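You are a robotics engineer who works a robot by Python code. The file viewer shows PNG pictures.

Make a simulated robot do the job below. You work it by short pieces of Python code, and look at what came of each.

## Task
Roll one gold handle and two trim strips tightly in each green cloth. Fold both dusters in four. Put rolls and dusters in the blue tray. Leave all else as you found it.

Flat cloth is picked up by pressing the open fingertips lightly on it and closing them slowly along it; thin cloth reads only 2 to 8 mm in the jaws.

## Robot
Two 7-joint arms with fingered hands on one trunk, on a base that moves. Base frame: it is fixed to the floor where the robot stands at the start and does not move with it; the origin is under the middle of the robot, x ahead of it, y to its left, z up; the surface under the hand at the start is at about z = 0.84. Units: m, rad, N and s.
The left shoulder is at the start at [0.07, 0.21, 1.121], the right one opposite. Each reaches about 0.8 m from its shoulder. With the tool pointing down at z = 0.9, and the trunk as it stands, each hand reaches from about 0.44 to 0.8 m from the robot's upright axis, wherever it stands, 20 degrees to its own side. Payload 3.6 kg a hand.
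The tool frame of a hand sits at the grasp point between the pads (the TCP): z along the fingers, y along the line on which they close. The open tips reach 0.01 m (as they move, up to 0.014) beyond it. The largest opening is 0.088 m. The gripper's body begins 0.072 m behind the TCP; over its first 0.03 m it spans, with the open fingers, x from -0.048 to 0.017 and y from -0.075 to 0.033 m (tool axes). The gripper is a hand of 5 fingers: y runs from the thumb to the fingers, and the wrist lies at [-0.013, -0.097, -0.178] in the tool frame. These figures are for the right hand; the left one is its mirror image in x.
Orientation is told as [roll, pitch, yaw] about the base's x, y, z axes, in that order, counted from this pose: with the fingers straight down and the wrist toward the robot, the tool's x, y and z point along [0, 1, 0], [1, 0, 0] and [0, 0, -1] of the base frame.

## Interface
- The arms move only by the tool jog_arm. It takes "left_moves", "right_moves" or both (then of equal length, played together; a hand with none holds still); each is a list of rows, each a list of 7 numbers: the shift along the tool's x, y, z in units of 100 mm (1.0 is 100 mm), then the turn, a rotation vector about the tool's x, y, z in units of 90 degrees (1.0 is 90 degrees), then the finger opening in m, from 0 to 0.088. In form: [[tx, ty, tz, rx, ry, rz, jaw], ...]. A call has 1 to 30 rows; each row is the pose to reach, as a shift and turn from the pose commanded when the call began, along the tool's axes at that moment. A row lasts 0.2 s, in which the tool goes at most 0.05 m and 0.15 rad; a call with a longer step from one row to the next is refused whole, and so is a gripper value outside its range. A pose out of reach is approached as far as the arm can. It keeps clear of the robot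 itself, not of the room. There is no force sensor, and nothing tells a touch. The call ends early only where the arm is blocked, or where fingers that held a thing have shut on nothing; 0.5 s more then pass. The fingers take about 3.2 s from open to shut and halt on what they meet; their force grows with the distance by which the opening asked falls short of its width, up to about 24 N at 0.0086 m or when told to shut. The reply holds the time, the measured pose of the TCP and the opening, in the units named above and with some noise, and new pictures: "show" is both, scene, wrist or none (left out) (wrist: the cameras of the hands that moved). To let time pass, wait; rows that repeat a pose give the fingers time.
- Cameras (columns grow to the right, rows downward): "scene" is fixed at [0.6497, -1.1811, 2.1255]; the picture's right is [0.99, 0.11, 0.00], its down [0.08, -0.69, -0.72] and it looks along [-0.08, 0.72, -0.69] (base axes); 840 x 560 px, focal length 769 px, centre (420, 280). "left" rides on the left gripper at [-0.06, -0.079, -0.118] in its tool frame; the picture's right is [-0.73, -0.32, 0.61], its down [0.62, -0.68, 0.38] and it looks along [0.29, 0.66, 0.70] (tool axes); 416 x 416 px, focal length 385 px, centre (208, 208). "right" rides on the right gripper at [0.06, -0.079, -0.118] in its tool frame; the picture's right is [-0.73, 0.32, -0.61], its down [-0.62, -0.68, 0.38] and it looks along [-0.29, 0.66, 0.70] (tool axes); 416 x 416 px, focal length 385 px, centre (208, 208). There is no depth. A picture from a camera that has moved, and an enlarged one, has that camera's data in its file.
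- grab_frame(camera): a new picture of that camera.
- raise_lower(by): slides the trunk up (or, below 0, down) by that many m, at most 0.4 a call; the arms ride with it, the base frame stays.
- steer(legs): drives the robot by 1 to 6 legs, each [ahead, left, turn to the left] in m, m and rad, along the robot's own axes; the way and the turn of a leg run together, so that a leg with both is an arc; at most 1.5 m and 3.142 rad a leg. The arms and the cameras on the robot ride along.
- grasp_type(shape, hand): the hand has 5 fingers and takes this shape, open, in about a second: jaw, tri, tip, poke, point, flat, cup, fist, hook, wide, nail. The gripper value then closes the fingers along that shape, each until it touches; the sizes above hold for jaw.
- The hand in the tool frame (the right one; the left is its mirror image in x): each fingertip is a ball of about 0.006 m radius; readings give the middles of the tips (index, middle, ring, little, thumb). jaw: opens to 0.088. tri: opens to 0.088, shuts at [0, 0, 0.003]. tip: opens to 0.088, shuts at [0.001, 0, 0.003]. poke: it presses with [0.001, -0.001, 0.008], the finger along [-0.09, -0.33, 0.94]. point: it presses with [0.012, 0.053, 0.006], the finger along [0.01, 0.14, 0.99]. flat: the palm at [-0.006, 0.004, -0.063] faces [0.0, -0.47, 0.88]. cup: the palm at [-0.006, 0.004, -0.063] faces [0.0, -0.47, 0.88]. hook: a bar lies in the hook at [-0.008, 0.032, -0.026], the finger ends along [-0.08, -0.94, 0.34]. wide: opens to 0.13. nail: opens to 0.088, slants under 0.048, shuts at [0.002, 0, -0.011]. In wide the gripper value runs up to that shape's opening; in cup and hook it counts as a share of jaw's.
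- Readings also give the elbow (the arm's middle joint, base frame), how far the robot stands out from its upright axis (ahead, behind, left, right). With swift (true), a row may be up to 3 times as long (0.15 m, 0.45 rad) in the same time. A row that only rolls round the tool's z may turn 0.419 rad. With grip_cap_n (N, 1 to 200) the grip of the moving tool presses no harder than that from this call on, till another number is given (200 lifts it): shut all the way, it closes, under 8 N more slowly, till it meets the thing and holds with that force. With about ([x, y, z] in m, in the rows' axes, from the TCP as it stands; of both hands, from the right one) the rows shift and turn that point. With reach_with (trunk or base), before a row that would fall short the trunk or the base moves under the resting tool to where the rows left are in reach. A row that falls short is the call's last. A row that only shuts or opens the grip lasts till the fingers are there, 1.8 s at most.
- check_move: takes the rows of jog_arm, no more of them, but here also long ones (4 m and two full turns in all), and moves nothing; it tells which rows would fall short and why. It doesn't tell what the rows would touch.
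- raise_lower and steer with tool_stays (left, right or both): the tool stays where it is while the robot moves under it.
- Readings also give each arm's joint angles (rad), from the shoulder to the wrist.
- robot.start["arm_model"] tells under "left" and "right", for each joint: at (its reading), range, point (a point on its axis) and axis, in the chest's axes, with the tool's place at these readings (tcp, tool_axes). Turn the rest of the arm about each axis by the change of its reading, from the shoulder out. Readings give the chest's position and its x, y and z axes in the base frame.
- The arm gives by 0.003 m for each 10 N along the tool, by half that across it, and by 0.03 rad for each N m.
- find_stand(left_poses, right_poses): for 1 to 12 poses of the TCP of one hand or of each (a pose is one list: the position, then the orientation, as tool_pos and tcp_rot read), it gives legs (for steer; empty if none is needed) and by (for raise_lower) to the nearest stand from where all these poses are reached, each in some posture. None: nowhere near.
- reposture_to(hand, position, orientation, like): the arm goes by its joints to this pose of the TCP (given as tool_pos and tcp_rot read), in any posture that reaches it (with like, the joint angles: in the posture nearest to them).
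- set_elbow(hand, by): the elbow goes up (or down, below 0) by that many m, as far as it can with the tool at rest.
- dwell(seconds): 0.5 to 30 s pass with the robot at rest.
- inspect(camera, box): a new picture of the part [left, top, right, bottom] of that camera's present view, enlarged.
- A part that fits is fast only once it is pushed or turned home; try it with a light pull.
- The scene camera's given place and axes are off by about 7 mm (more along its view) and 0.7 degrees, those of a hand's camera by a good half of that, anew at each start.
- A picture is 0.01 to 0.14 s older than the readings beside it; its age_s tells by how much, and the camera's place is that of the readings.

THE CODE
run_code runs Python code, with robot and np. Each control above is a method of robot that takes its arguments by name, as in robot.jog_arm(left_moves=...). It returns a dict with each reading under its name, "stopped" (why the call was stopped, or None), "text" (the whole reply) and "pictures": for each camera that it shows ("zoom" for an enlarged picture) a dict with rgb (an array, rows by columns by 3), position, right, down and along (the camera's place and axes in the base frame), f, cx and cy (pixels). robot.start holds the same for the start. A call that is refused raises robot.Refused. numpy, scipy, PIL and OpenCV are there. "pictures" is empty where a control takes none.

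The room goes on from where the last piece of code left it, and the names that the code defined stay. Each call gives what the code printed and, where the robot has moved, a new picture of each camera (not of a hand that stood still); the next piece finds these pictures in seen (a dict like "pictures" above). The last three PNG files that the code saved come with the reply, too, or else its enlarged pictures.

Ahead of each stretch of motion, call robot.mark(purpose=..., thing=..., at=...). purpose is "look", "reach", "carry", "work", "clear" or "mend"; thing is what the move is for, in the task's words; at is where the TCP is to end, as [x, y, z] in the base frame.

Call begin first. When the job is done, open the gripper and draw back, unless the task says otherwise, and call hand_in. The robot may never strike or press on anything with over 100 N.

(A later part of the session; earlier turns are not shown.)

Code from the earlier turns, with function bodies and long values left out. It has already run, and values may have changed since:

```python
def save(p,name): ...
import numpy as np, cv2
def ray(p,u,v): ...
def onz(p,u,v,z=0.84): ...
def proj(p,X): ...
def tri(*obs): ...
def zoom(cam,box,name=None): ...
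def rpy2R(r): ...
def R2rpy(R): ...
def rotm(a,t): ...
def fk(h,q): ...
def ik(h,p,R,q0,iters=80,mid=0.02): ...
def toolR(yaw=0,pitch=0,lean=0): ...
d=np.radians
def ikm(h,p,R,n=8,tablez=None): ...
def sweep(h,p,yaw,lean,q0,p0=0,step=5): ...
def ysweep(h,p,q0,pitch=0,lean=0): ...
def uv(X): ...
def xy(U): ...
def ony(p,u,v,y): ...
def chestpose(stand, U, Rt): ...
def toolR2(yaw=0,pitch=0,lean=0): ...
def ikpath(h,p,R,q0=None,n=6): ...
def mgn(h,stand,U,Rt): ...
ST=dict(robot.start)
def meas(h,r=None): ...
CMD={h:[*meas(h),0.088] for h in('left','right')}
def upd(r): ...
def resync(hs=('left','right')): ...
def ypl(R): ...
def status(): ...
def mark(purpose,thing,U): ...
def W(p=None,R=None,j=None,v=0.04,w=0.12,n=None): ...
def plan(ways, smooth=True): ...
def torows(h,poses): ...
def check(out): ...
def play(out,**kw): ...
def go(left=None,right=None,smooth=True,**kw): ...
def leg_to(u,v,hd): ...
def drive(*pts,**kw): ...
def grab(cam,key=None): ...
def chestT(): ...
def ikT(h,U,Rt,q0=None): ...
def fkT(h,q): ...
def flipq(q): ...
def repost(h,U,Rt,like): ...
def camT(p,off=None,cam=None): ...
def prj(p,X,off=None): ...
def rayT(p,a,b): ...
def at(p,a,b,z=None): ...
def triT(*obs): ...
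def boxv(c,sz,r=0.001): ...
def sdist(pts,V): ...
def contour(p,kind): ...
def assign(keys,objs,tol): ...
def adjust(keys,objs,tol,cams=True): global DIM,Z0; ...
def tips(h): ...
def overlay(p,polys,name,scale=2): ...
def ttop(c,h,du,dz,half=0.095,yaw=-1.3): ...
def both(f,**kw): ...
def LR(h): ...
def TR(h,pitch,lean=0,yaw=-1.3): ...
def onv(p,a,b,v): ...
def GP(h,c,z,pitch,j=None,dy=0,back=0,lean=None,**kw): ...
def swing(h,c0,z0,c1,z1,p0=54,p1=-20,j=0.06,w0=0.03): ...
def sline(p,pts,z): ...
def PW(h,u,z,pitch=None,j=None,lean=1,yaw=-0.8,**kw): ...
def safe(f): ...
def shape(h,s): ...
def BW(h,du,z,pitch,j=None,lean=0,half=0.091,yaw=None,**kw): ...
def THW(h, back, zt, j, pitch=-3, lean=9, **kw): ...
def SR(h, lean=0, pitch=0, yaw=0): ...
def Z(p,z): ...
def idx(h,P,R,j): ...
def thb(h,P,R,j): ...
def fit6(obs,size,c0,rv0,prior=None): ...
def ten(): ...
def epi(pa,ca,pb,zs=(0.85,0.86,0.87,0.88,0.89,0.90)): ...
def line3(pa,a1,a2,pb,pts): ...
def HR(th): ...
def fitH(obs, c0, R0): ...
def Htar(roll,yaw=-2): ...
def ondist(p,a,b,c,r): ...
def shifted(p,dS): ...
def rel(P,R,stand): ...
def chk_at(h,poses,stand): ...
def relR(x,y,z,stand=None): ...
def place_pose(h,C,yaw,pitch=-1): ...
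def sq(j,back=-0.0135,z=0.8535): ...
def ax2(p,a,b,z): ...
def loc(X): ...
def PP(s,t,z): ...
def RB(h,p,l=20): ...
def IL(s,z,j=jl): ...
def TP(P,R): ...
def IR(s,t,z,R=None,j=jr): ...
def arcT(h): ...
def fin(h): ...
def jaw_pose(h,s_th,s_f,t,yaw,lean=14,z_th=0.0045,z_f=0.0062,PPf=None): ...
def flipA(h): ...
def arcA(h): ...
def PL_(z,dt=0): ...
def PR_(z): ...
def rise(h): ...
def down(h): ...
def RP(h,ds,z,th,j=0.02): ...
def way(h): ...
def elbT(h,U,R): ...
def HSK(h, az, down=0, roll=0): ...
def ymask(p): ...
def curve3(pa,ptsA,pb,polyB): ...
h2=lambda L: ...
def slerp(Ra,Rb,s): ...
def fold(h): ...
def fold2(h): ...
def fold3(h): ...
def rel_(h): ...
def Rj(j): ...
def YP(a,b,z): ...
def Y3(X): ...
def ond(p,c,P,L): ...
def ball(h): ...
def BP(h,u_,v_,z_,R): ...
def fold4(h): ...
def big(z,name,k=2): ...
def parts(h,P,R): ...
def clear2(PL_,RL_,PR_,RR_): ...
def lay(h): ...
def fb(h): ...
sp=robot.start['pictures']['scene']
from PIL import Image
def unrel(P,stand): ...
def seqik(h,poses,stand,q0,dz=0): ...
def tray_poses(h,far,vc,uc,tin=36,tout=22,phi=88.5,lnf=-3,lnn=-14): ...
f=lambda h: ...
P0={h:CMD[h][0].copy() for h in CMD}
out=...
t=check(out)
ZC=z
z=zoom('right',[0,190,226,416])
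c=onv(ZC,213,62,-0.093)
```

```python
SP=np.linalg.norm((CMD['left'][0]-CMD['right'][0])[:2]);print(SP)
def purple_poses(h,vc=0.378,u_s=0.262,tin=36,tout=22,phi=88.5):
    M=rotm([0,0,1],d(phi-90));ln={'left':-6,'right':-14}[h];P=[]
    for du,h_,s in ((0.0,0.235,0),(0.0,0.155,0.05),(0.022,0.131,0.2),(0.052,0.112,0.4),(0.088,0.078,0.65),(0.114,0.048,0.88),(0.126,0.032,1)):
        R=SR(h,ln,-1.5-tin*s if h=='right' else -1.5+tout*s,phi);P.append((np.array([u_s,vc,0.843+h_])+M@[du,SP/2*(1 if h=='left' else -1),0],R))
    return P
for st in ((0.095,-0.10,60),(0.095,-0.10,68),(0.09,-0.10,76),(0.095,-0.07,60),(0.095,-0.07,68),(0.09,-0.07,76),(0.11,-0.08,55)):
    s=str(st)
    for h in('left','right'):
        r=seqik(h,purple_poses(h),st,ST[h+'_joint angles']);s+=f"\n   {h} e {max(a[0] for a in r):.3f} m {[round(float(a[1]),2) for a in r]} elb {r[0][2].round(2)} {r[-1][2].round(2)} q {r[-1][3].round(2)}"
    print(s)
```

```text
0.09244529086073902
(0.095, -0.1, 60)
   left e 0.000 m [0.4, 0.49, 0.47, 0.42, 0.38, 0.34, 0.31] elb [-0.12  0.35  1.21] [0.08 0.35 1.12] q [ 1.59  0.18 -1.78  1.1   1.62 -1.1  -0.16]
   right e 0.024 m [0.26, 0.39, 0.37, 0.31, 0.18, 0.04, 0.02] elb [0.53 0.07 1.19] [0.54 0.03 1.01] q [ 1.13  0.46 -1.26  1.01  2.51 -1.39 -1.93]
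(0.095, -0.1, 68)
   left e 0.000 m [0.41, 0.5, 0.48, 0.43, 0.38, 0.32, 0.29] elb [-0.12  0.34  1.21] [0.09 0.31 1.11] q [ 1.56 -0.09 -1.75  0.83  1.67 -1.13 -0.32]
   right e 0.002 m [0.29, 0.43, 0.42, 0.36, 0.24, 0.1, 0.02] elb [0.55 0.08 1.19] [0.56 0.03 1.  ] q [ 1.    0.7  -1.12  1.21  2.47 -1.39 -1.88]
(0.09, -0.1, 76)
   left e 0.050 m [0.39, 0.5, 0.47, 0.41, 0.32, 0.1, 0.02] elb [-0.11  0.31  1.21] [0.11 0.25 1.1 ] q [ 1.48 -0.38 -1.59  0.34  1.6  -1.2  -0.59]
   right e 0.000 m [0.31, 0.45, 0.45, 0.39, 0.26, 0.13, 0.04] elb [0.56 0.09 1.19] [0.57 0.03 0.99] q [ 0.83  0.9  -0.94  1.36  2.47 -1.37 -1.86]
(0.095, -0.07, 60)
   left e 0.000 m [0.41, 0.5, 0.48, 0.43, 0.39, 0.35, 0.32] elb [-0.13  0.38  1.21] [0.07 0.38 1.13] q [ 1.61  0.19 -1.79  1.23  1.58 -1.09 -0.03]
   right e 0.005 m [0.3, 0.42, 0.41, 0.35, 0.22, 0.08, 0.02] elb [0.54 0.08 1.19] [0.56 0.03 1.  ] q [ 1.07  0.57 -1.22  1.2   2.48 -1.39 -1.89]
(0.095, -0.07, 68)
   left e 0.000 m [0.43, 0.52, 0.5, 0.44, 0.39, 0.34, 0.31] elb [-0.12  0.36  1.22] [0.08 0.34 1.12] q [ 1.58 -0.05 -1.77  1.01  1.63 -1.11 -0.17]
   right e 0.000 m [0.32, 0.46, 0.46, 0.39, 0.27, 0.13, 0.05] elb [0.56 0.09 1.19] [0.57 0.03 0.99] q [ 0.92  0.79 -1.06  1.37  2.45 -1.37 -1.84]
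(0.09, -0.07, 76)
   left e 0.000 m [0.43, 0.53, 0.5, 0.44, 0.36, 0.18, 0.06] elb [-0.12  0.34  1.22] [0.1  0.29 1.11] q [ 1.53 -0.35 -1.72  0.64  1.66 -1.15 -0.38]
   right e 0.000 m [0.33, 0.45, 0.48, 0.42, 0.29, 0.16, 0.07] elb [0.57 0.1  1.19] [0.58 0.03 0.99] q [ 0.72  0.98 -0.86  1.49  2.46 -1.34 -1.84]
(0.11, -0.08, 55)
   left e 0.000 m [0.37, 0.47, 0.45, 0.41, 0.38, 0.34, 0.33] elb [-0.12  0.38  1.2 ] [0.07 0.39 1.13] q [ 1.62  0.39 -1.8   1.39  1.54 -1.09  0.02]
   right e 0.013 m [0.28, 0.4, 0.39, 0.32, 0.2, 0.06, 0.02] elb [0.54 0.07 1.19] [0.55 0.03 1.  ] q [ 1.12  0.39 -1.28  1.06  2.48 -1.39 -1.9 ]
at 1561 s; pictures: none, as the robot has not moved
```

```python
STT=(0.093,-0.08,68)
def purple_poses(h,vc=0.378,u_s=0.262,tin=32,tout=22,phi=87):
    M=rotm([0,0,1],d(phi-90));P=[]
    for du,h_,s in ((0.0,0.235,0),(0.0,0.155,0.05),(0.022,0.131,0.2),(0.052,0.112,0.4),(0.088,0.078,0.65),(0.114,0.048,0.88),(0.126,0.032,1)):
        ln={'left':-6,'right':-14-7*s}[h]
        R=SR(h,ln,-1.5-tin*s if h=='right' else -1.5+tout*s,phi);P.append((np.array([u_s,vc,0.843+h_])+M@[du,SP/2*(1 if h=='left' else -1),0],R))
    return P
for h in CMD:
    r=seqik(h,purple_poses(h),STT,ST[h+'_joint angles']);print(h,[round(float(a[1]),2) for a in r],max(a[0] for a in r))
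out=plan({h:[W(*rel(*purple_poses(h)[0],STT),v=0.012,w=0.06)] for h in CMD})
t=check(out);print(t[:100],len(out['left']),[o[-1][0].round(3) for o in out.values()])
print([round(float(np.linalg.norm(a[0]-b[0])),4) for a,b in zip(out['left'],out['right'])])
if t.startswith('every row'):
    mark('carry','purple duster',purple_poses('left')[0][0])
    if safe(lambda:play(out,grip_cap_n=10)):
        r=drive(STT);print(r['text'][:200])
        for h in CMD: CMD[h][2]=0.0
        status()
        z=zoom('scene',[230,60,450,280],'z1.png');z['cam']='scene';ZS=z
        pl=grab('left');pr=grab('right')
```

```text
left [0.42, 0.52, 0.49, 0.44, 0.39, 0.33, 0.3] 2.469330329855351e-05
right [0.33, 0.46, 0.48, 0.45, 0.34, 0.23, 0.14] 4.502035233269396e-05
every row is in reach
left fingertips at the last pose, as now bent (base frame): [[0.637, 0.138, 1. 7 [array([ 0.649, -0.064,  1.078]), array([ 0.561, -0.094,  1.078])]
[0.0917, 0.0911, 0.0909, 0.0909, 0.0911, 0.0917, 0.0924]
t: 1566.7
left_tool_pos: [0.1141, 0.4845, 1.0781]
left_tcp_rot: [0.106, -0.033, 0.27]
left_grip_width: 0.0071
left_shape: tip
left_fingertips: [[-0.002, 0.0069, 0.0027], [0.0068, -0.0022, -0.0489], [0
t 1566.7 stopped None stand [ 0.093 -0.079] 68.4 chest z 1.1211
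  left [0.2619 0.4233 1.0781] [-3.  -1.9  6.1] w 0.0071 err mm [0. 0. 0.] 0.0 q [ 2.11  0.58 -1.88  1.66  2.1  -0.85 -0.31] elb [-0.12  0.34  1.25]
  right [0.2566 0.3314 1.0777] [177.8  -1.6 -14.1] w 0.0109 err mm [0. 0. 0.] 0.0 q [ 1.9   0.63 -1.56  1.84  2.16 -1.03 -0.82] elb [0.55 0.08 1.21]
at 1567 s; pictures: scene, right, left, z1.png
```

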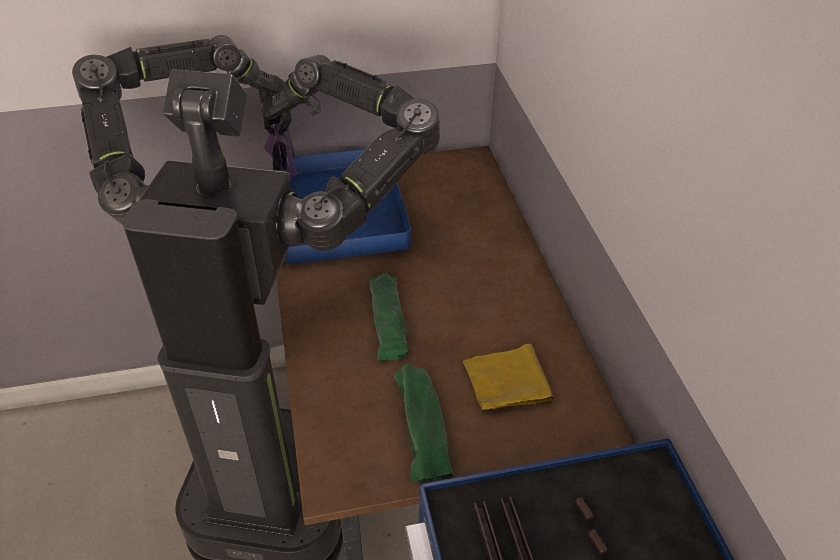

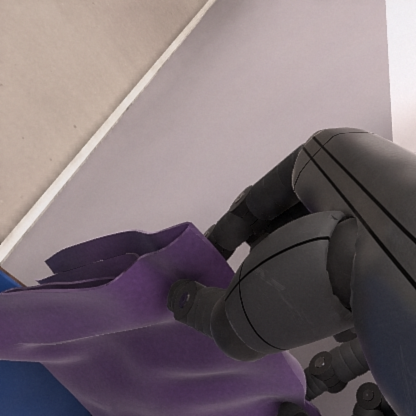

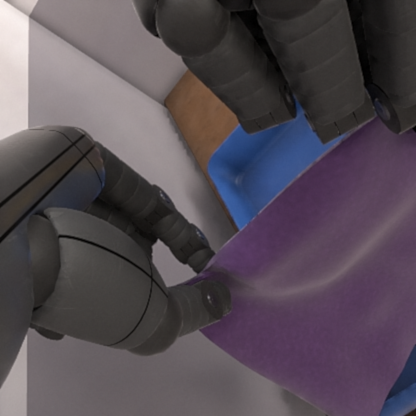

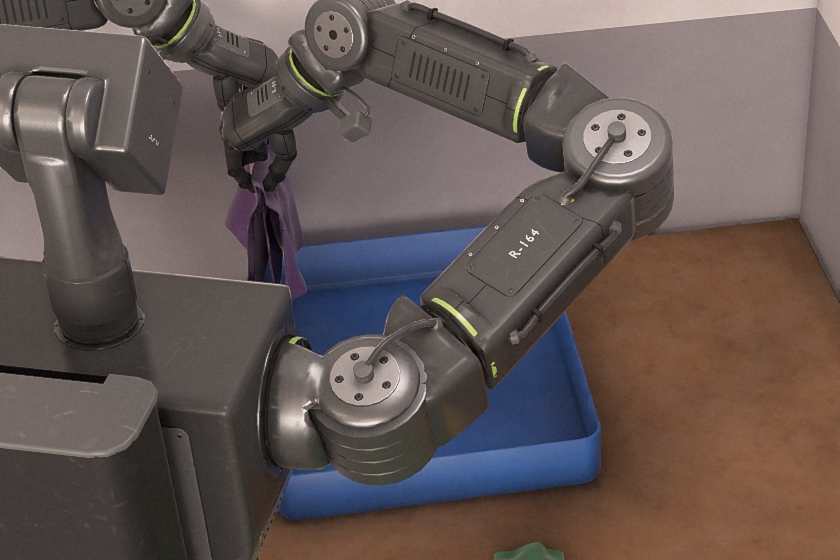

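```python
z=zoom('scene',[245,112,335,182],'z1.png');z['cam']='scene';ZS=z
z=zoom('right',[0,190,226,416]);z['cam']='right';big(z,'z2.png');ZR=z
```

```text
at 1568 s; pictures: z1.png, z2.png
```

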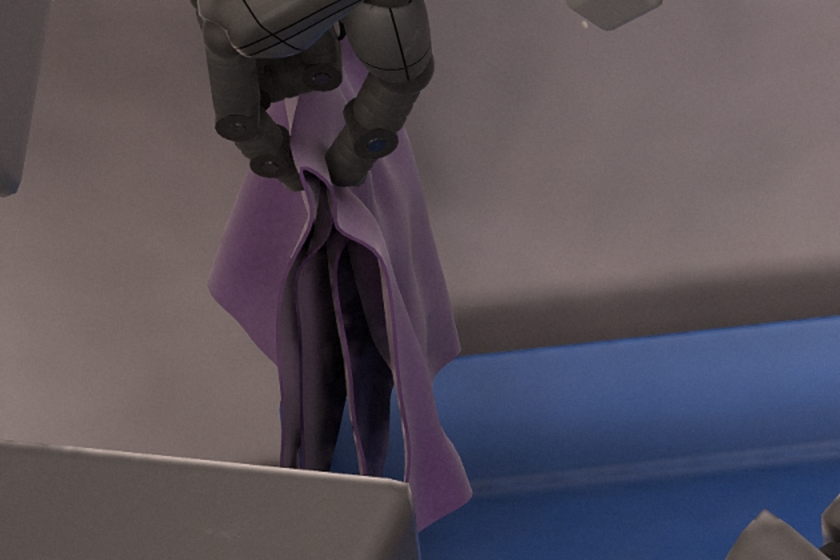

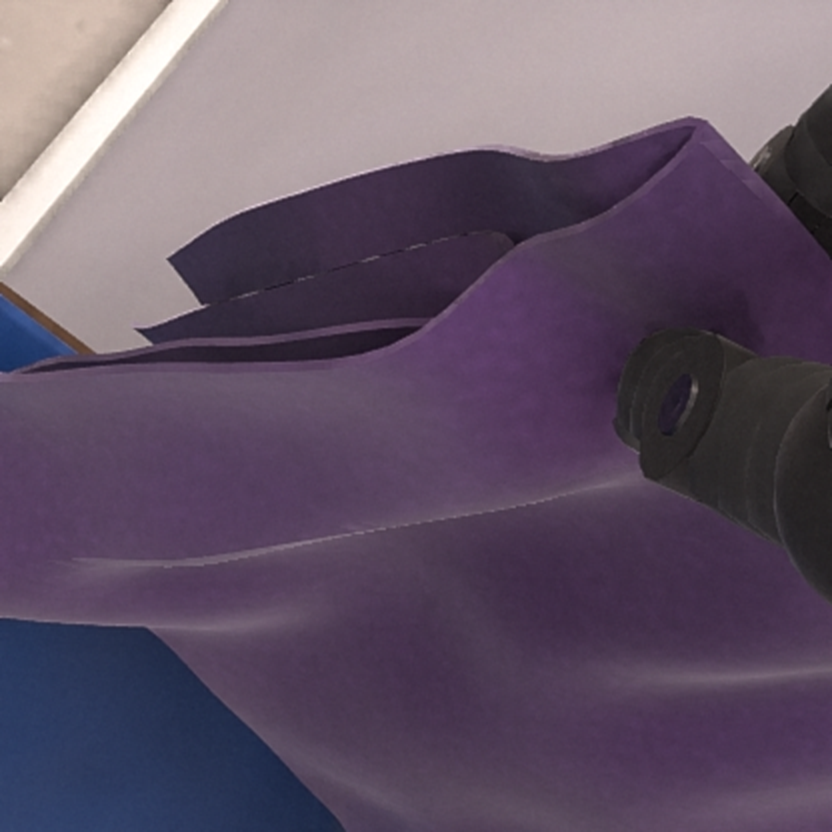

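```python
for nm,c,vs in (('R far',(460,352),(0.435,0.45)),('L far',(208,287),(0.435,0.45)),('R near',(472,495),(0.32,0.335)),('pinch R',(317,180),(0.3314,))):
    print(nm,[onv(ZS,*c,v_).round(3) for v_ in vs])
pl['cam']='left'
print('L far tri',triT((ZS,208,287),(pl,265,415)))
Pc={h:CMD[h][0].copy() for h in CMD}
def purple_path(h,tin=28,tout=22,phi=87.5):
    P=[]
    for du,h_,s in ((-0.004,0.19,0),(-0.008,0.135,0.03),(0.0,0.122,0.08),(0.03,0.121,0.2),(0.06,0.115,0.35),(0.09,0.098,0.55),(0.118,0.072,0.78),(0.137,0.048,0.92),(0.146,0.032,1)):
        ln={'left':-6,'right':-14-8*s}[h]
        R=SR(h,ln,-1.5-tin*s if h=='right' else -1.5+tout*s,phi);P.append((np.array([Pc[h][0]+du,Pc[h][1]-0.04*du,0.843+h_]),R))
    return P
out=plan({h:[W(P,R,v=0.015) for P,R in purple_path(h)] for h in CMD});t=check(out);print(t[:300],len(out['left']))
for h in CMD:
    r=seqik(h,purple_path(h),(0.093,-0.079,68.4),ST[h+'_joint angles']);print(h,[round(float(a[1]),2) for a in r],max(a[0] for a in r),r[-1][2].round(2))
print(clear2(*out['left'][-1][:2],*out['right'][-1][:2]))
```

```text
R far [array([0.293, 0.435, 0.935]), array([0.293, 0.45 , 0.925])]
L far [array([0.213, 0.435, 0.972]), array([0.213, 0.45 , 0.963])]
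R near [array([0.287, 0.32 , 0.958]), array([0.288, 0.335, 0.947])]
pinch R [array([0.253, 0.331, 1.075])]
L far tri (array([0.2312, 0.4891, 0.9534]), [0.0233, 0.0233])
every row is in reach
left fingertips at the last pose, as now bent (base frame): [[0.26, 0.526, 0.87], [0.268, 0.532, 0.922], [0.265, 0.545, 0.93], [0.264, 0.554, 0.935], [0.249, 0.524, 0.876]]
right fingertips at the last pose, as now bent (base frame): [[0.273, 0.433, 0.876], [0.306, 0.436, 0.916 27
left [0.48, 0.54, 0.53, 0.48, 0.43, 0.38, 0.33, 0.3, 0.24] 4.145333129832418e-05 [0.11 0.31 1.11]
right [0.43, 0.51, 0.51, 0.48, 0.44, 0.38, 0.29, 0.21, 0.16] 4.1239568542084196e-05 [ 0.58 -0.    1.  ]
[(0.092, 'tcp', 'tcp'), (0.116, 'cam', 'palm'), (0.121, 'palm', 'palm'), (0.135, 'palm', 'tcp')]
at 1568 s; pictures: scene
```

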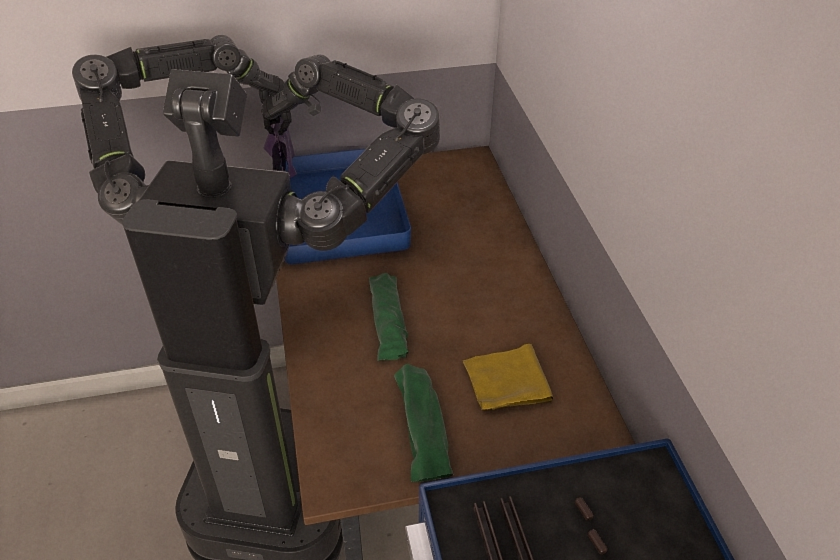

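```python
def purple_path(h,tin=27,tout=22,phi=87.5):
    P=[]
    for du,h_,s in ((0.022,0.20,0),(0.024,0.16,0),(0.012,0.138,0.03),(0.018,0.128,0.08),(0.045,0.126,0.2),(0.075,0.118,0.35),(0.105,0.100,0.55),(0.132,0.074,0.78),(0.149,0.05,0.92),(0.157,0.033,1)):
        ln={'left':-6,'right':-14-8*s}[h]
        R=SR(h,ln,-1.5-tin*s if h=='right' else -1.5+tout*s,phi);P.append((np.array([Pc[h][0]+du,Pc[h][1]-0.04*du,0.843+h_+(0.003*(1-s) if h=='left' else 0)]),R))
    return P
out=plan({h:[W(P,R,v=0.015) for P,R in purple_path(h)] for h in CMD});t=check(out);print(t[:100],len(out['left']))
k=next(i for i,o in enumerate(out['left']) if o[0][0]>Pc['left'][0]+0.09);print(k)
if t.startswith('every row'):
    mark('carry','purple duster',out['left'][-1][0])
    safe(lambda:play({h:out[h][:k+1] for h in out},grip_cap_n=10));status()
    z=zoom('scene',[265,130,385,230],'z1.png');z['cam']='scene';ZS=z
    pl=grab('left');pr=grab('right')
```

```text
every row is in reach
left fingertips at the last pose, as now bent (base frame): [[0.27, 0.529, 0.8 24
15
t 1572.8 stopped None stand [ 0.093 -0.079] 68.4 chest z 1.1185
  left [0.357  0.4198 0.9503] [-1.4  9.2  6. ] w 0.0071 err mm [ 0.   0.4 -0.2] 0.2 q [ 1.91  0.16 -2.    1.34  1.99 -0.81 -0.21] elb [0.01 0.34 1.21]
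  right [0.3524 0.3283 0.9487] [-178.   -14.   -18.5] w 0.0109 err mm [ 0.8  0.7 -0.3] 0.2 q [ 1.49  0.93 -1.54  1.81  2.29 -0.94 -1.44] elb [0.6  0.02 1.1 ]
at 1573 s; pictures: scene, right, left, z1.png
```

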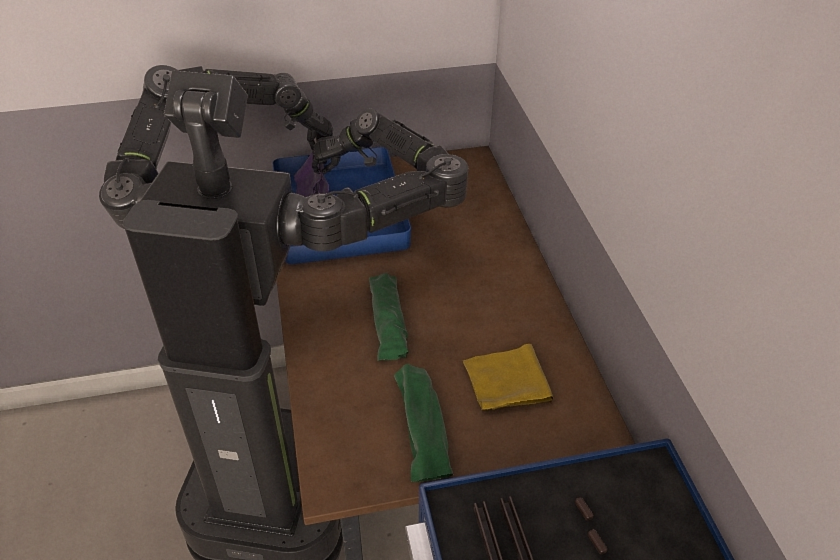

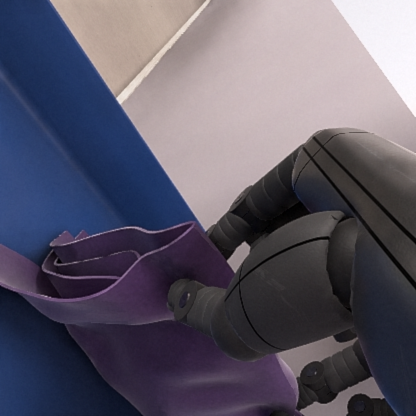

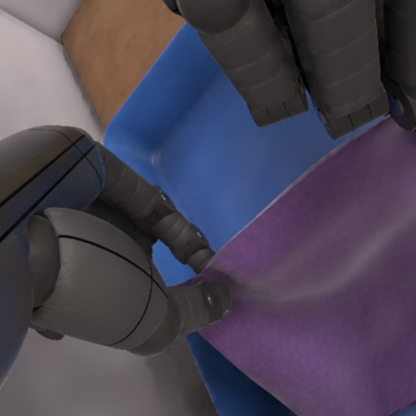

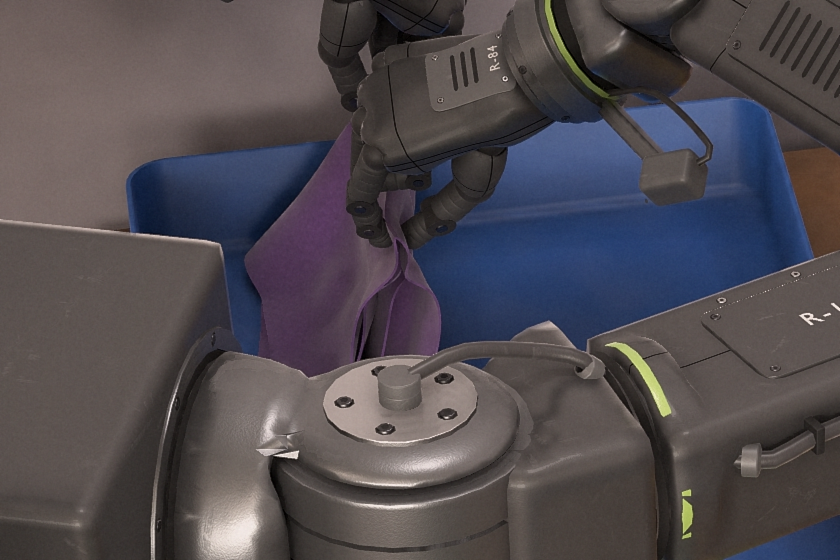

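```python
z=zoom('right',[0,190,226,416]);z['cam']='right';big(z,'z2.png');ZR=z
z=zoom('scene',[285,150,345,200],'z1.png');z['cam']='scene';ZS=z
for c in ((55,243),(70,232),(0,245),(0,285),(42,265),(75,330),(140,410)): print(c,at(pr,*c,0.845).round(3))
print(uv(pr['position']).round(3))
```

```text
(55, 243) [0.297 0.316 0.845]
(70, 232) [0.283 0.32  0.845]
(0, 245) [0.324 0.292 0.845]
(0, 285) [0.34  0.305 0.845]
(42, 265) [0.315 0.317 0.845]
(75, 330) [0.331 0.356 0.845]
(140, 410) [0.342 0.427 0.845]
[0.455 0.237 1.019]
at 1573 s; pictures: z2.png, z1.png
```

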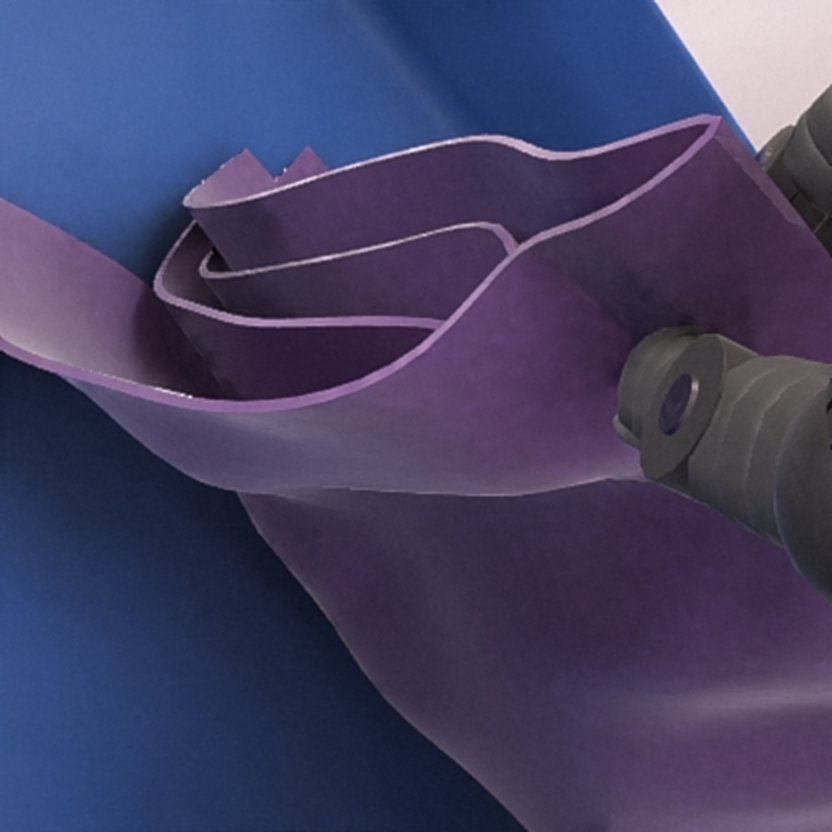

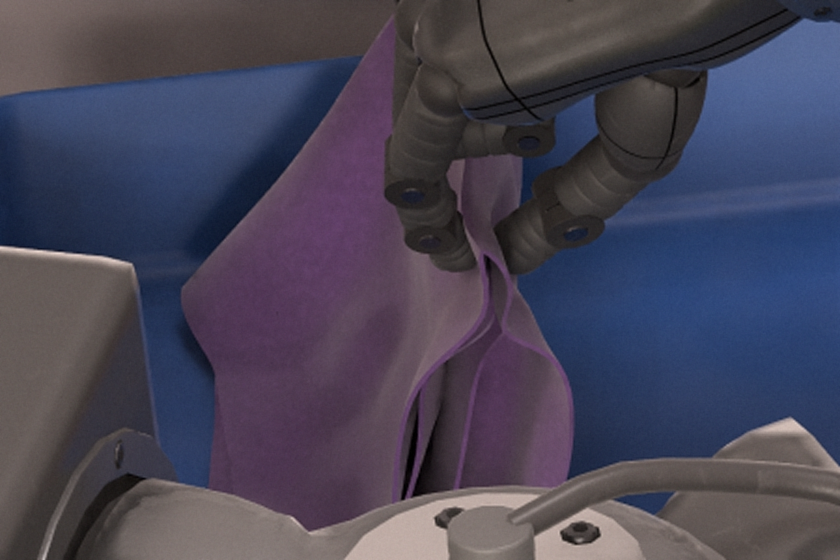

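```python
def rest_path(h,tin=26,tout=22,phi=87.5):
    P=[]
    for du,h_,s in ((0.122,0.097,0.65),(0.148,0.073,0.8),(0.164,0.05,0.93),(0.171,0.033,1)):
        ln={'left':-6,'right':-14-9*s}[h]
        R=SR(h,ln,-1.5-tin*s if h=='right' else -1.5+tout*s,phi);P.append((np.array([Pc[h][0]+du,Pc[h][1]-0.04*du,0.843+h_]),R))
    return P
out=plan({h:[W(P,R,v=0.014) for P,R in rest_path(h)] for h in CMD});t=check(out);print(t[:300],len(out['left']))
if t.startswith('every row'):
    safe(lambda:play(out,grip_cap_n=10));status()
    z=zoom('scene',[265,130,385,230],'z1.png');z['cam']='scene';ZS=z
    pl=grab('left');pr=grab('right')
```

```text
every row is in reach
left fingertips at the last pose, as now bent (base frame): [[0.284, 0.533, 0.872], [0.292, 0.539, 0.923], [0.289, 0.552, 0.931], [0.288, 0.561, 0.936], [0.272, 0.531, 0.877]]
right fingertips at the last pose, as now bent (base frame): [[0.296, 0.44, 0.877], [0.329, 0.441, 0.9 11
t 1576.4 stopped None stand [ 0.093 -0.079] 68.4 chest z 1.1219
  left [0.4325 0.4177 0.8759] [-0.4 20.1  6.6] w 0.0071 err mm [-0.5  1.2 -0.1] 0.4 q [ 1.57 -0.28 -1.84  0.6   1.8  -1.11 -0.39] elb [0.13 0.29 1.12]
  right [0.428  0.3253 0.8763] [-170.9  -25.2  -25.7] w 0.0109 err mm [0.4 0.7 0.3] 0.1 q [ 1.18  0.95 -1.42  1.46  2.57 -1.16 -2.06] elb [ 0.6  -0.    1.05]
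at 1577 s; pictures: scene, right, left, z1.png
```

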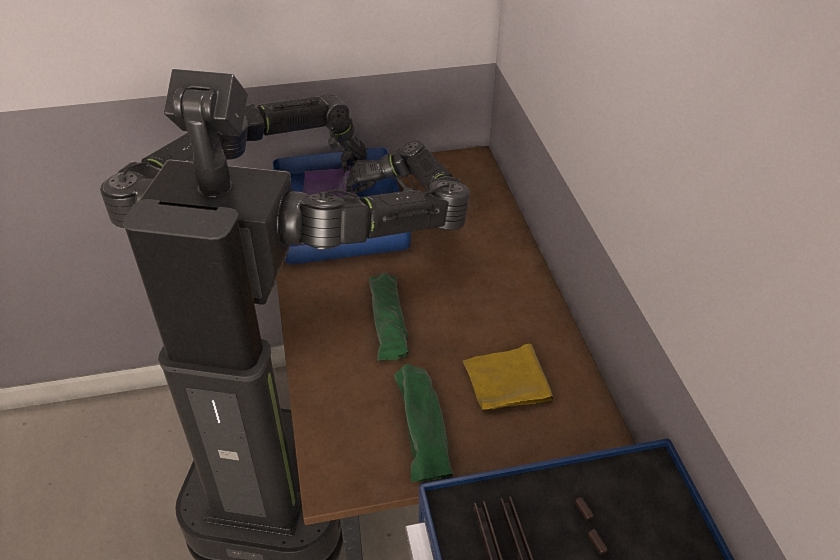

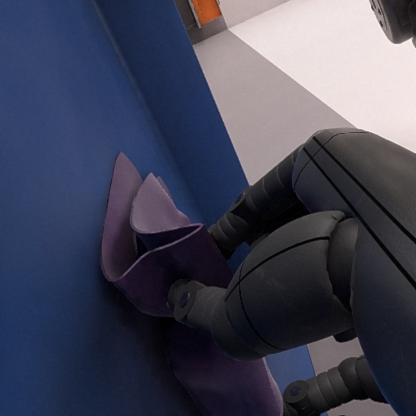

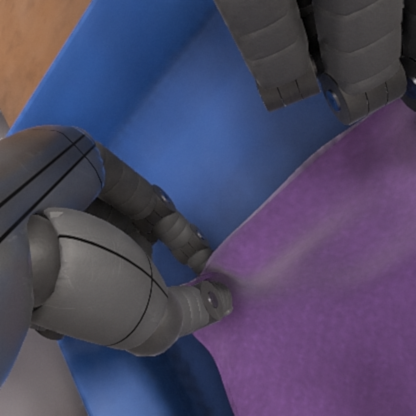

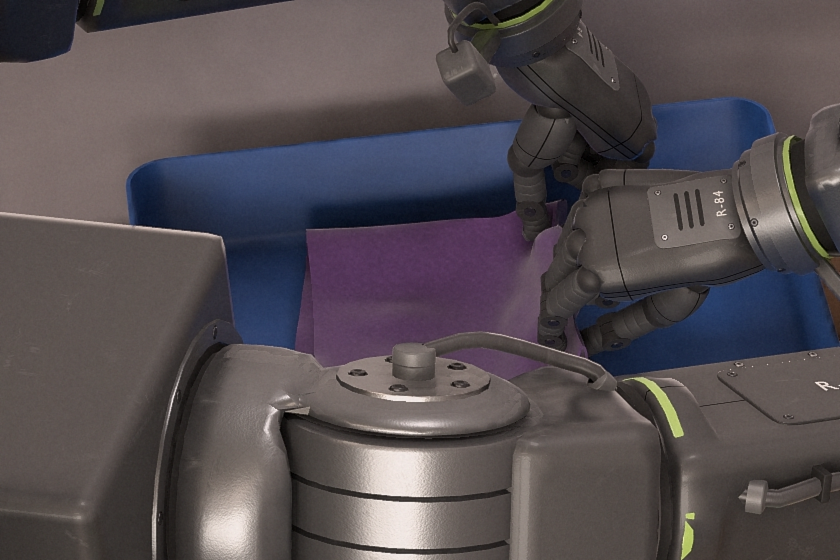

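```python
print(uv(pr['position']).round(3),uv(pl['position']).round(3))
print({k:v.round(3) for k,v in parts('right',*CMD['right'][:2]).items()})
for c in ((120,153),(150,174),(160,178)): print(at(pr,*c,0.846).round(3))
print(at(ZS,306,229,0.85).round(3),at(ZS,297,345,0.847).round(3),at(ZS,314,350,0.85).round(3))
```

```text
[0.549 0.238 0.915] [0.396 0.345 1.005]
{'cam': array([0.548, 0.237, 0.915]), 'wrist': array([0.594, 0.285, 0.985]), 'palm': array([0.486, 0.308, 0.947]), 'mid': array([0.542, 0.296, 0.966]), 'tcp': array([0.428, 0.325, 0.876])}
[0.348 0.284 0.846]
[0.316 0.312 0.846]
[0.3   0.323 0.846]
[0.315 0.48  0.85 ] [0.3   0.389 0.847] [0.308 0.38  0.85 ]
at 1577 s; pictures: none, as the robot has not moved
```

```python
z=zoom('right',[70,130,270,330]);z['cam']='right';ZR=z
a=z['rgb'].astype(float);a=(255*(a/255)**0.6).astype(np.uint8);Image.fromarray(a).resize((832,832),Image.LANCZOS).save('z1.png')
z=zoom('scene',[295,155,365,205]);z['cam']='scene';ZS=z
a=z['rgb'].astype(float);a=(255*(a/255)**0.7).astype(np.uint8);Image.fromarray(a).save('z2.png')
```

```text
at 1577 s; pictures: z1.png, z2.png
```

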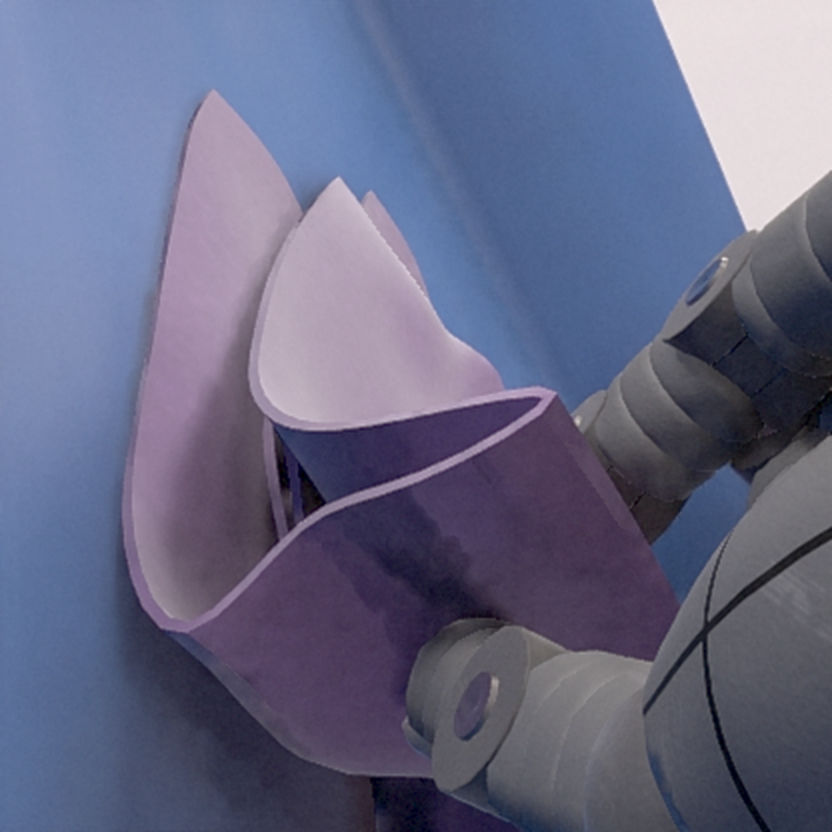

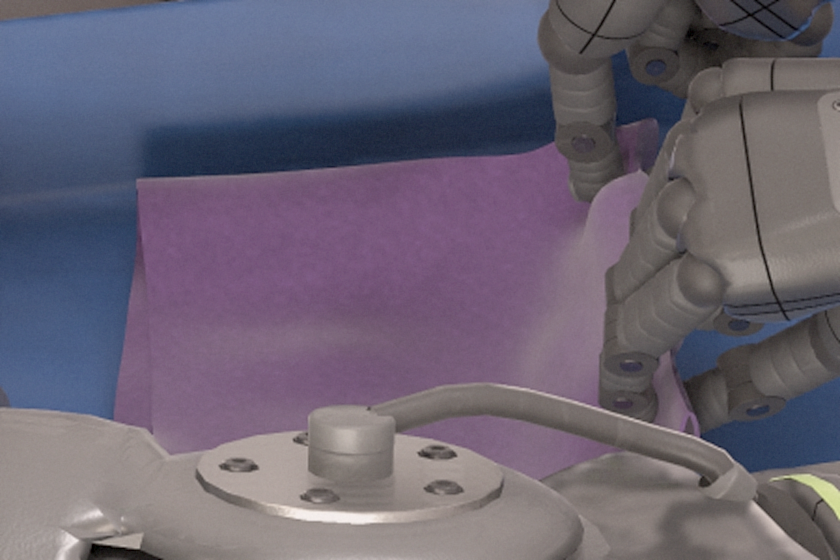

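```python
pL=CMD['left'][0].copy();pR=CMD['right'][0].copy()
RRa=SR('right',-20,-25,88.5);RRb=SR('right',-18,-23,88.5);RLb=SR('left',-6,16,88.5)
ways={'right':[W((0.436,0.330,0.90),RRa,v=0.012),W((0.444,0.335,0.920),RRa,v=0.012),W((0.450,0.331,0.90),RRb,v=0.012),W((0.450,0.328,0.884),RRb,v=0.012)],
      'left':[W(pL+[0.001,0,0.008],RLb),W(pL+[0.003,0,0.014]),W(pL+[0.005,0,0.008]),W(pL+[0.006,0,0.002])]}
out=plan(ways);t=check(out);print(t[:200],[round(float(np.linalg.norm(a[0]-b[0])),4) for a,b in zip(out['left'],out['right'])],parts('right',*out['right'][-1][:2])['cam'].round(3))
if t.startswith('every row'):
    mark('work','purple duster',out['right'][-1][0])
    safe(lambda:play(out,grip_cap_n=10));status()
    def gam(z,name,g=0.65,k=1):
        a=(255*(z['rgb']/255.)**g).astype(np.uint8);im=Image.fromarray(a);im.resize((im.width*k,im.height*k),Image.LANCZOS).save(name)
    z=zoom('right',[30,130,270,370]);z['cam']='right';ZR=z;gam(z,'z1.png',0.6,2)
    z=zoom('scene',[295,155,375,205]);z['cam']='scene';ZS=z;gam(z,'z2.png')
```

```text
every row is in reach
left fingertips at the last pose, as now bent (base frame): [[0.29, 0.535, 0.874], [0.294, 0.54, 0.926], [0.29, 0.552, 0.934], [0.288, 0.562, 0.939], [0.278, 0.533, 0.879]]
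right [0.0902, 0.0889, 0.0878, 0.0872, 0.0871, 0.0871, 0.0876, 0.0884, 0.0893] [0.567 0.244 0.939]
t 1578.8 stopped None stand [ 0.093 -0.079] 68.4 chest z 1.1218
  left [0.4384 0.4176 0.8785] [ 0.  15.9  6.2] w 0.0071 err mm [-0.5  1.1  0.5] 0.2 q [ 1.51 -0.22 -1.63  0.7   1.58 -1.11 -0.33] elb [0.12 0.3  1.1 ]
  right [0.45   0.3289 0.8842] [-174.   -21.9  -19.4] w 0.0109 err mm [0.  0.9 0.2] 0.1 q [ 1.25  0.93 -1.44  1.4   2.5  -1.24 -1.94] elb [0.6  0.01 1.06]
at 1579 s; pictures: scene, right, left, z1.png, z2.png
```

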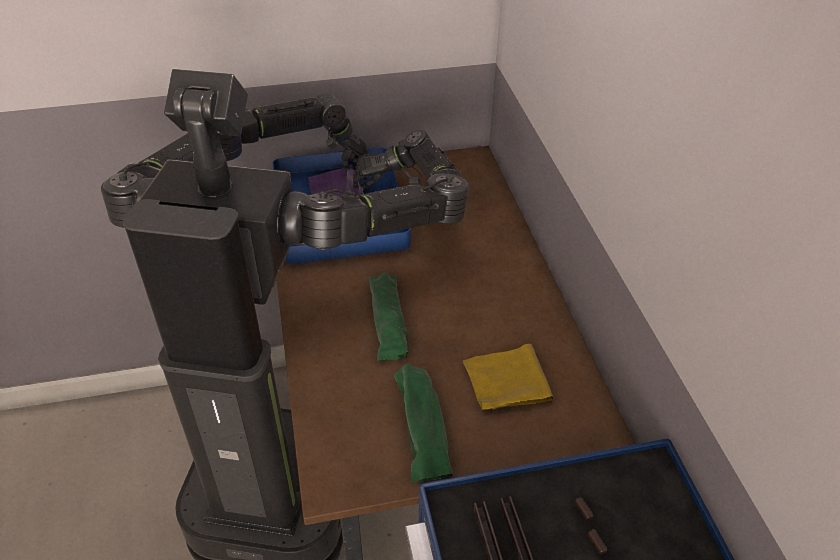

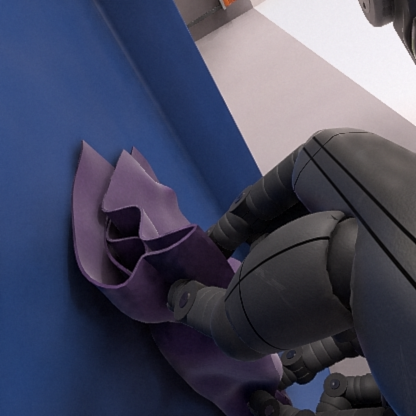

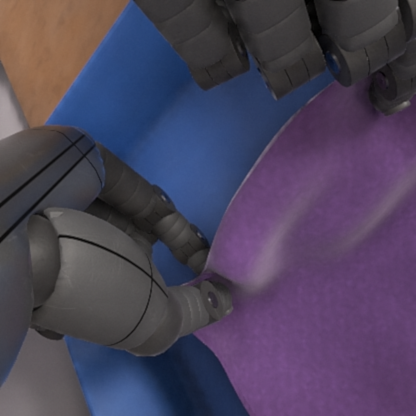

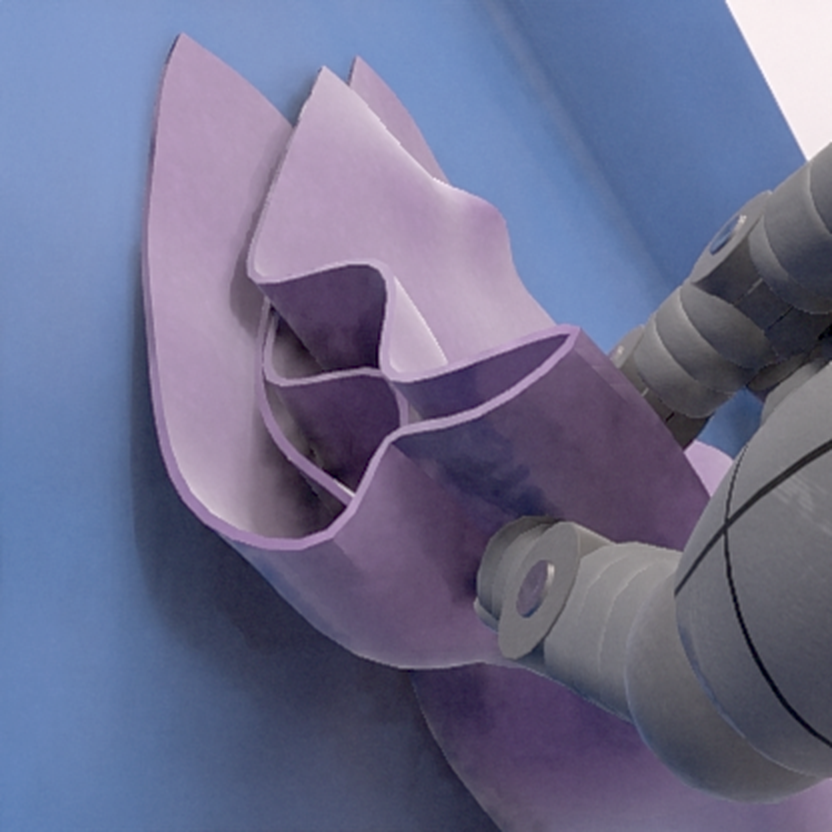

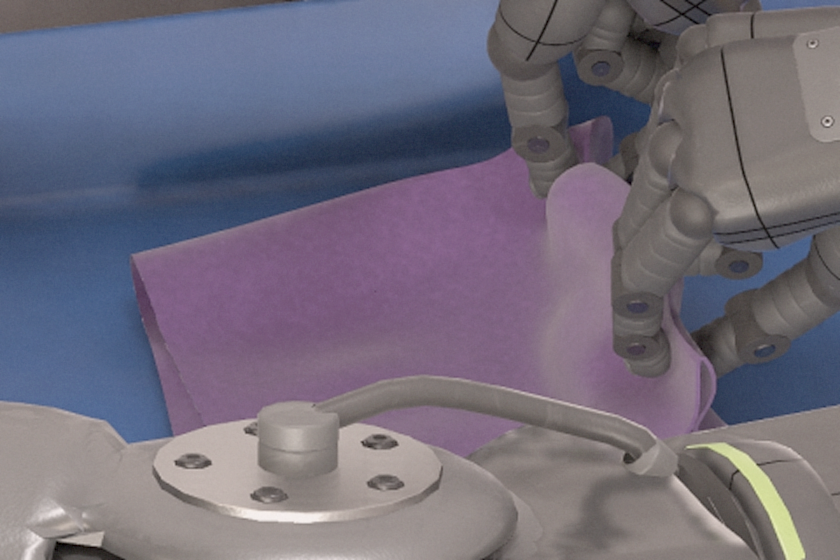

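```python
print(at(ZR,90,16.5,0.843).round(3),at(ZR,161.5,33,0.85).round(3),at(ZR,178.5,28,0.846).round(3))
pL=CMD['left'][0].copy();pR=CMD['right'][0].copy()
RRc=SR('right',-18,-16,86);RLc=SR('left',-6,8,86);RRd=SR('right',-14,-2,80);RLd=SR('left',-8,0,80)
ways={'right':[W(pR+[0.004,0,0],j=0.014,n=2),W(pR+[0.016,0,0.0],j=0.028,n=2),W(pR+[0.042,0,0.004],RRc,j=0.03,v=0.012),W(pR+[0.035,-0.005,0.06],RRd,j=0.03,v=0.025),W(pR+[0.0,-0.03,0.11],RRd,j=0.03,v=0.03)],
      'left':[W(pL+[0.003,0,0],j=0.014,n=2),W(pL+[0.014,0,-0.002],j=0.028,n=2),W(pL+[0.038,0,0.0],RLc,j=0.03),W(pL+[0.032,-0.005,0.065],RLd,j=0.03),W(pL+[0.0,-0.025,0.115],RLd,j=0.03)]}
out=plan(ways);t=check(out);print(t[:300],len(out['left']),min(parts('right',*o[:2])['cam'][2] for o in out['right']))
if t.startswith('every row'):
    mark('clear','purple duster',out['right'][-1][0])
    safe(lambda:play(out,grip_cap_n=10));status()
    z=zoom('scene',[295,145,395,215]);z['cam']='scene';ZS=z;gam(z,'z2.png')
    pl=grab('left');pr=grab('right')
```

```text
[0.381 0.269 0.843] [0.36  0.287 0.85 ] [0.336 0.294 0.846]
every row is in reach
left fingertips at the last pose, as now bent (base frame): [[0.299, 0.51, 0.991], [0.29, 0.511, 1.043], [0.286, 0.523, 1.051], [0.285, 0.532, 1.056], [0.286, 0.51, 0.992]]
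right fingertips at the last pose, as now bent (base frame): [[0.325, 0.423, 0.992], [0.337, 0.421, 1.043 13 0.9394053492744022
t 1582.2 stopped None stand [ 0.093 -0.079] 68.4 chest z 1.1196
  left [0.4382 0.3913 0.9936] [-10.    0.1   8.1] w 0.0298 err mm [-0.7 -0.1  0.6] 0.1 q [ 1.64  0.05 -1.5   1.17  1.65 -1.01 -0.3 ] elb [0.05 0.34 1.14]
  right [0.4506 0.299  0.9939] [170.5  -1.9 -14.1] w 0.031 err mm [ 0.6  1.  -0.1] 0.1 q [ 1.65  1.09 -1.51  1.82  2.14 -1.16 -1.21] elb [ 0.62 -0.03  1.13]
at 1582 s; pictures: scene, right, left, z2.png
```

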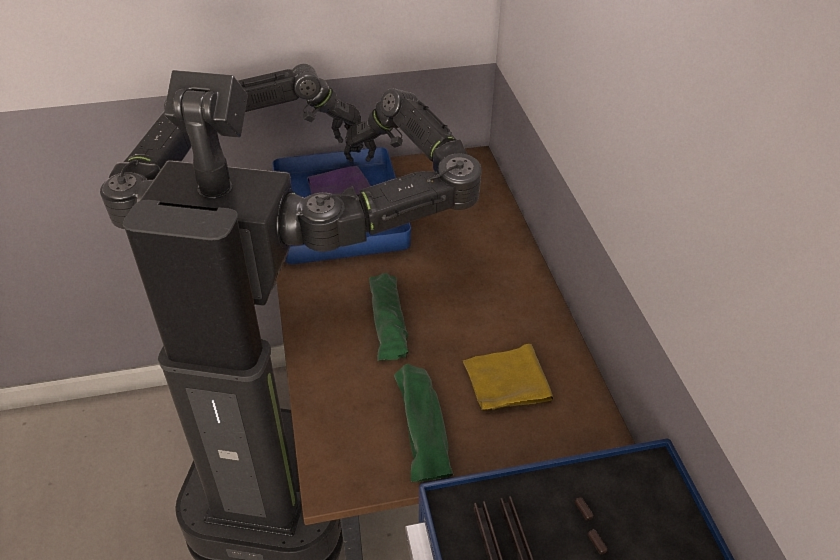

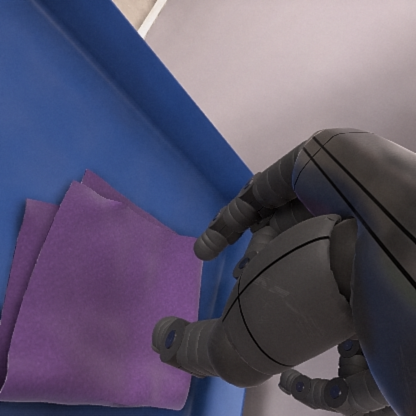

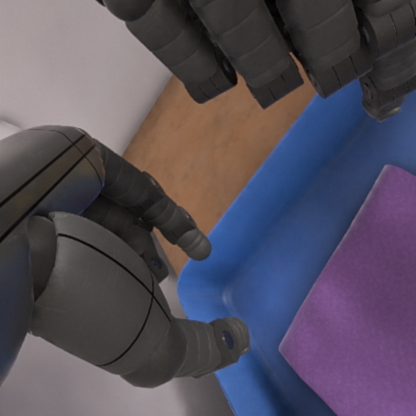

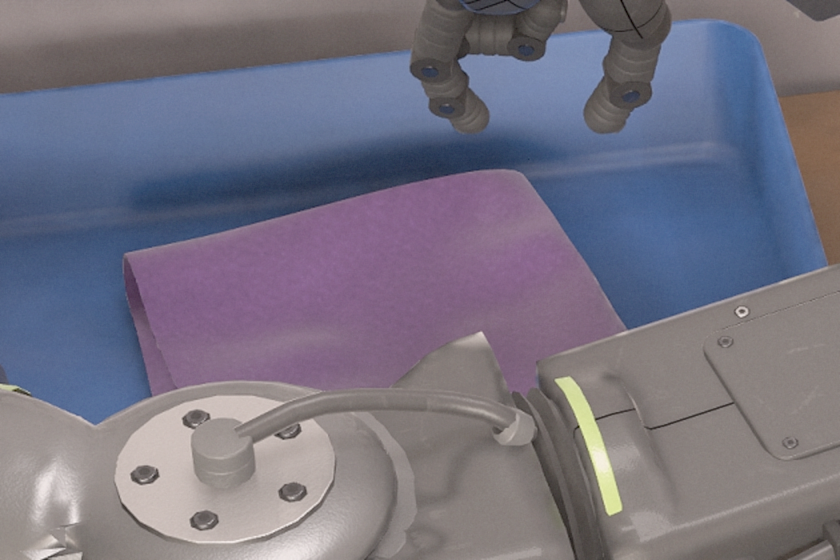

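```python
z=zoom('right',[0,150,266,416]);z['cam']='right';ZR=z;gam(z,'z1.png',0.65,2)
for nm,c,zz in (('K1',(27,199),0.845),('top',(72,181),0.852),('low',(86,168),0.847),('crease near',(0,398),0.856),('crease far',(182,408),0.856)): print(nm,at(pr,*c,zz).round(3))
print('far-left',at(ZS,125,255,0.857).round(3),'far-right',at(ZS,520,172,0.857).round(3))
print(triT((ZS,520,172),(pl,279,348)),triT((pl,387,165),(pr,0,400)))
```

```text
K1 [0.382 0.269 0.845]
top [0.353 0.287 0.852]
low [0.332 0.294 0.847]
crease near [0.496 0.31  0.856]
crease far [0.463 0.455 0.856]
far-left [0.321 0.44  0.857] far-right [0.464 0.459 0.857]
(array([0.462 , 0.445 , 0.8674]), [0.0001, 0.0001]) (array([0.4967, 0.308 , 0.8588]), [0.0013, 0.0013])
at 1582 s; pictures: z1.png
```

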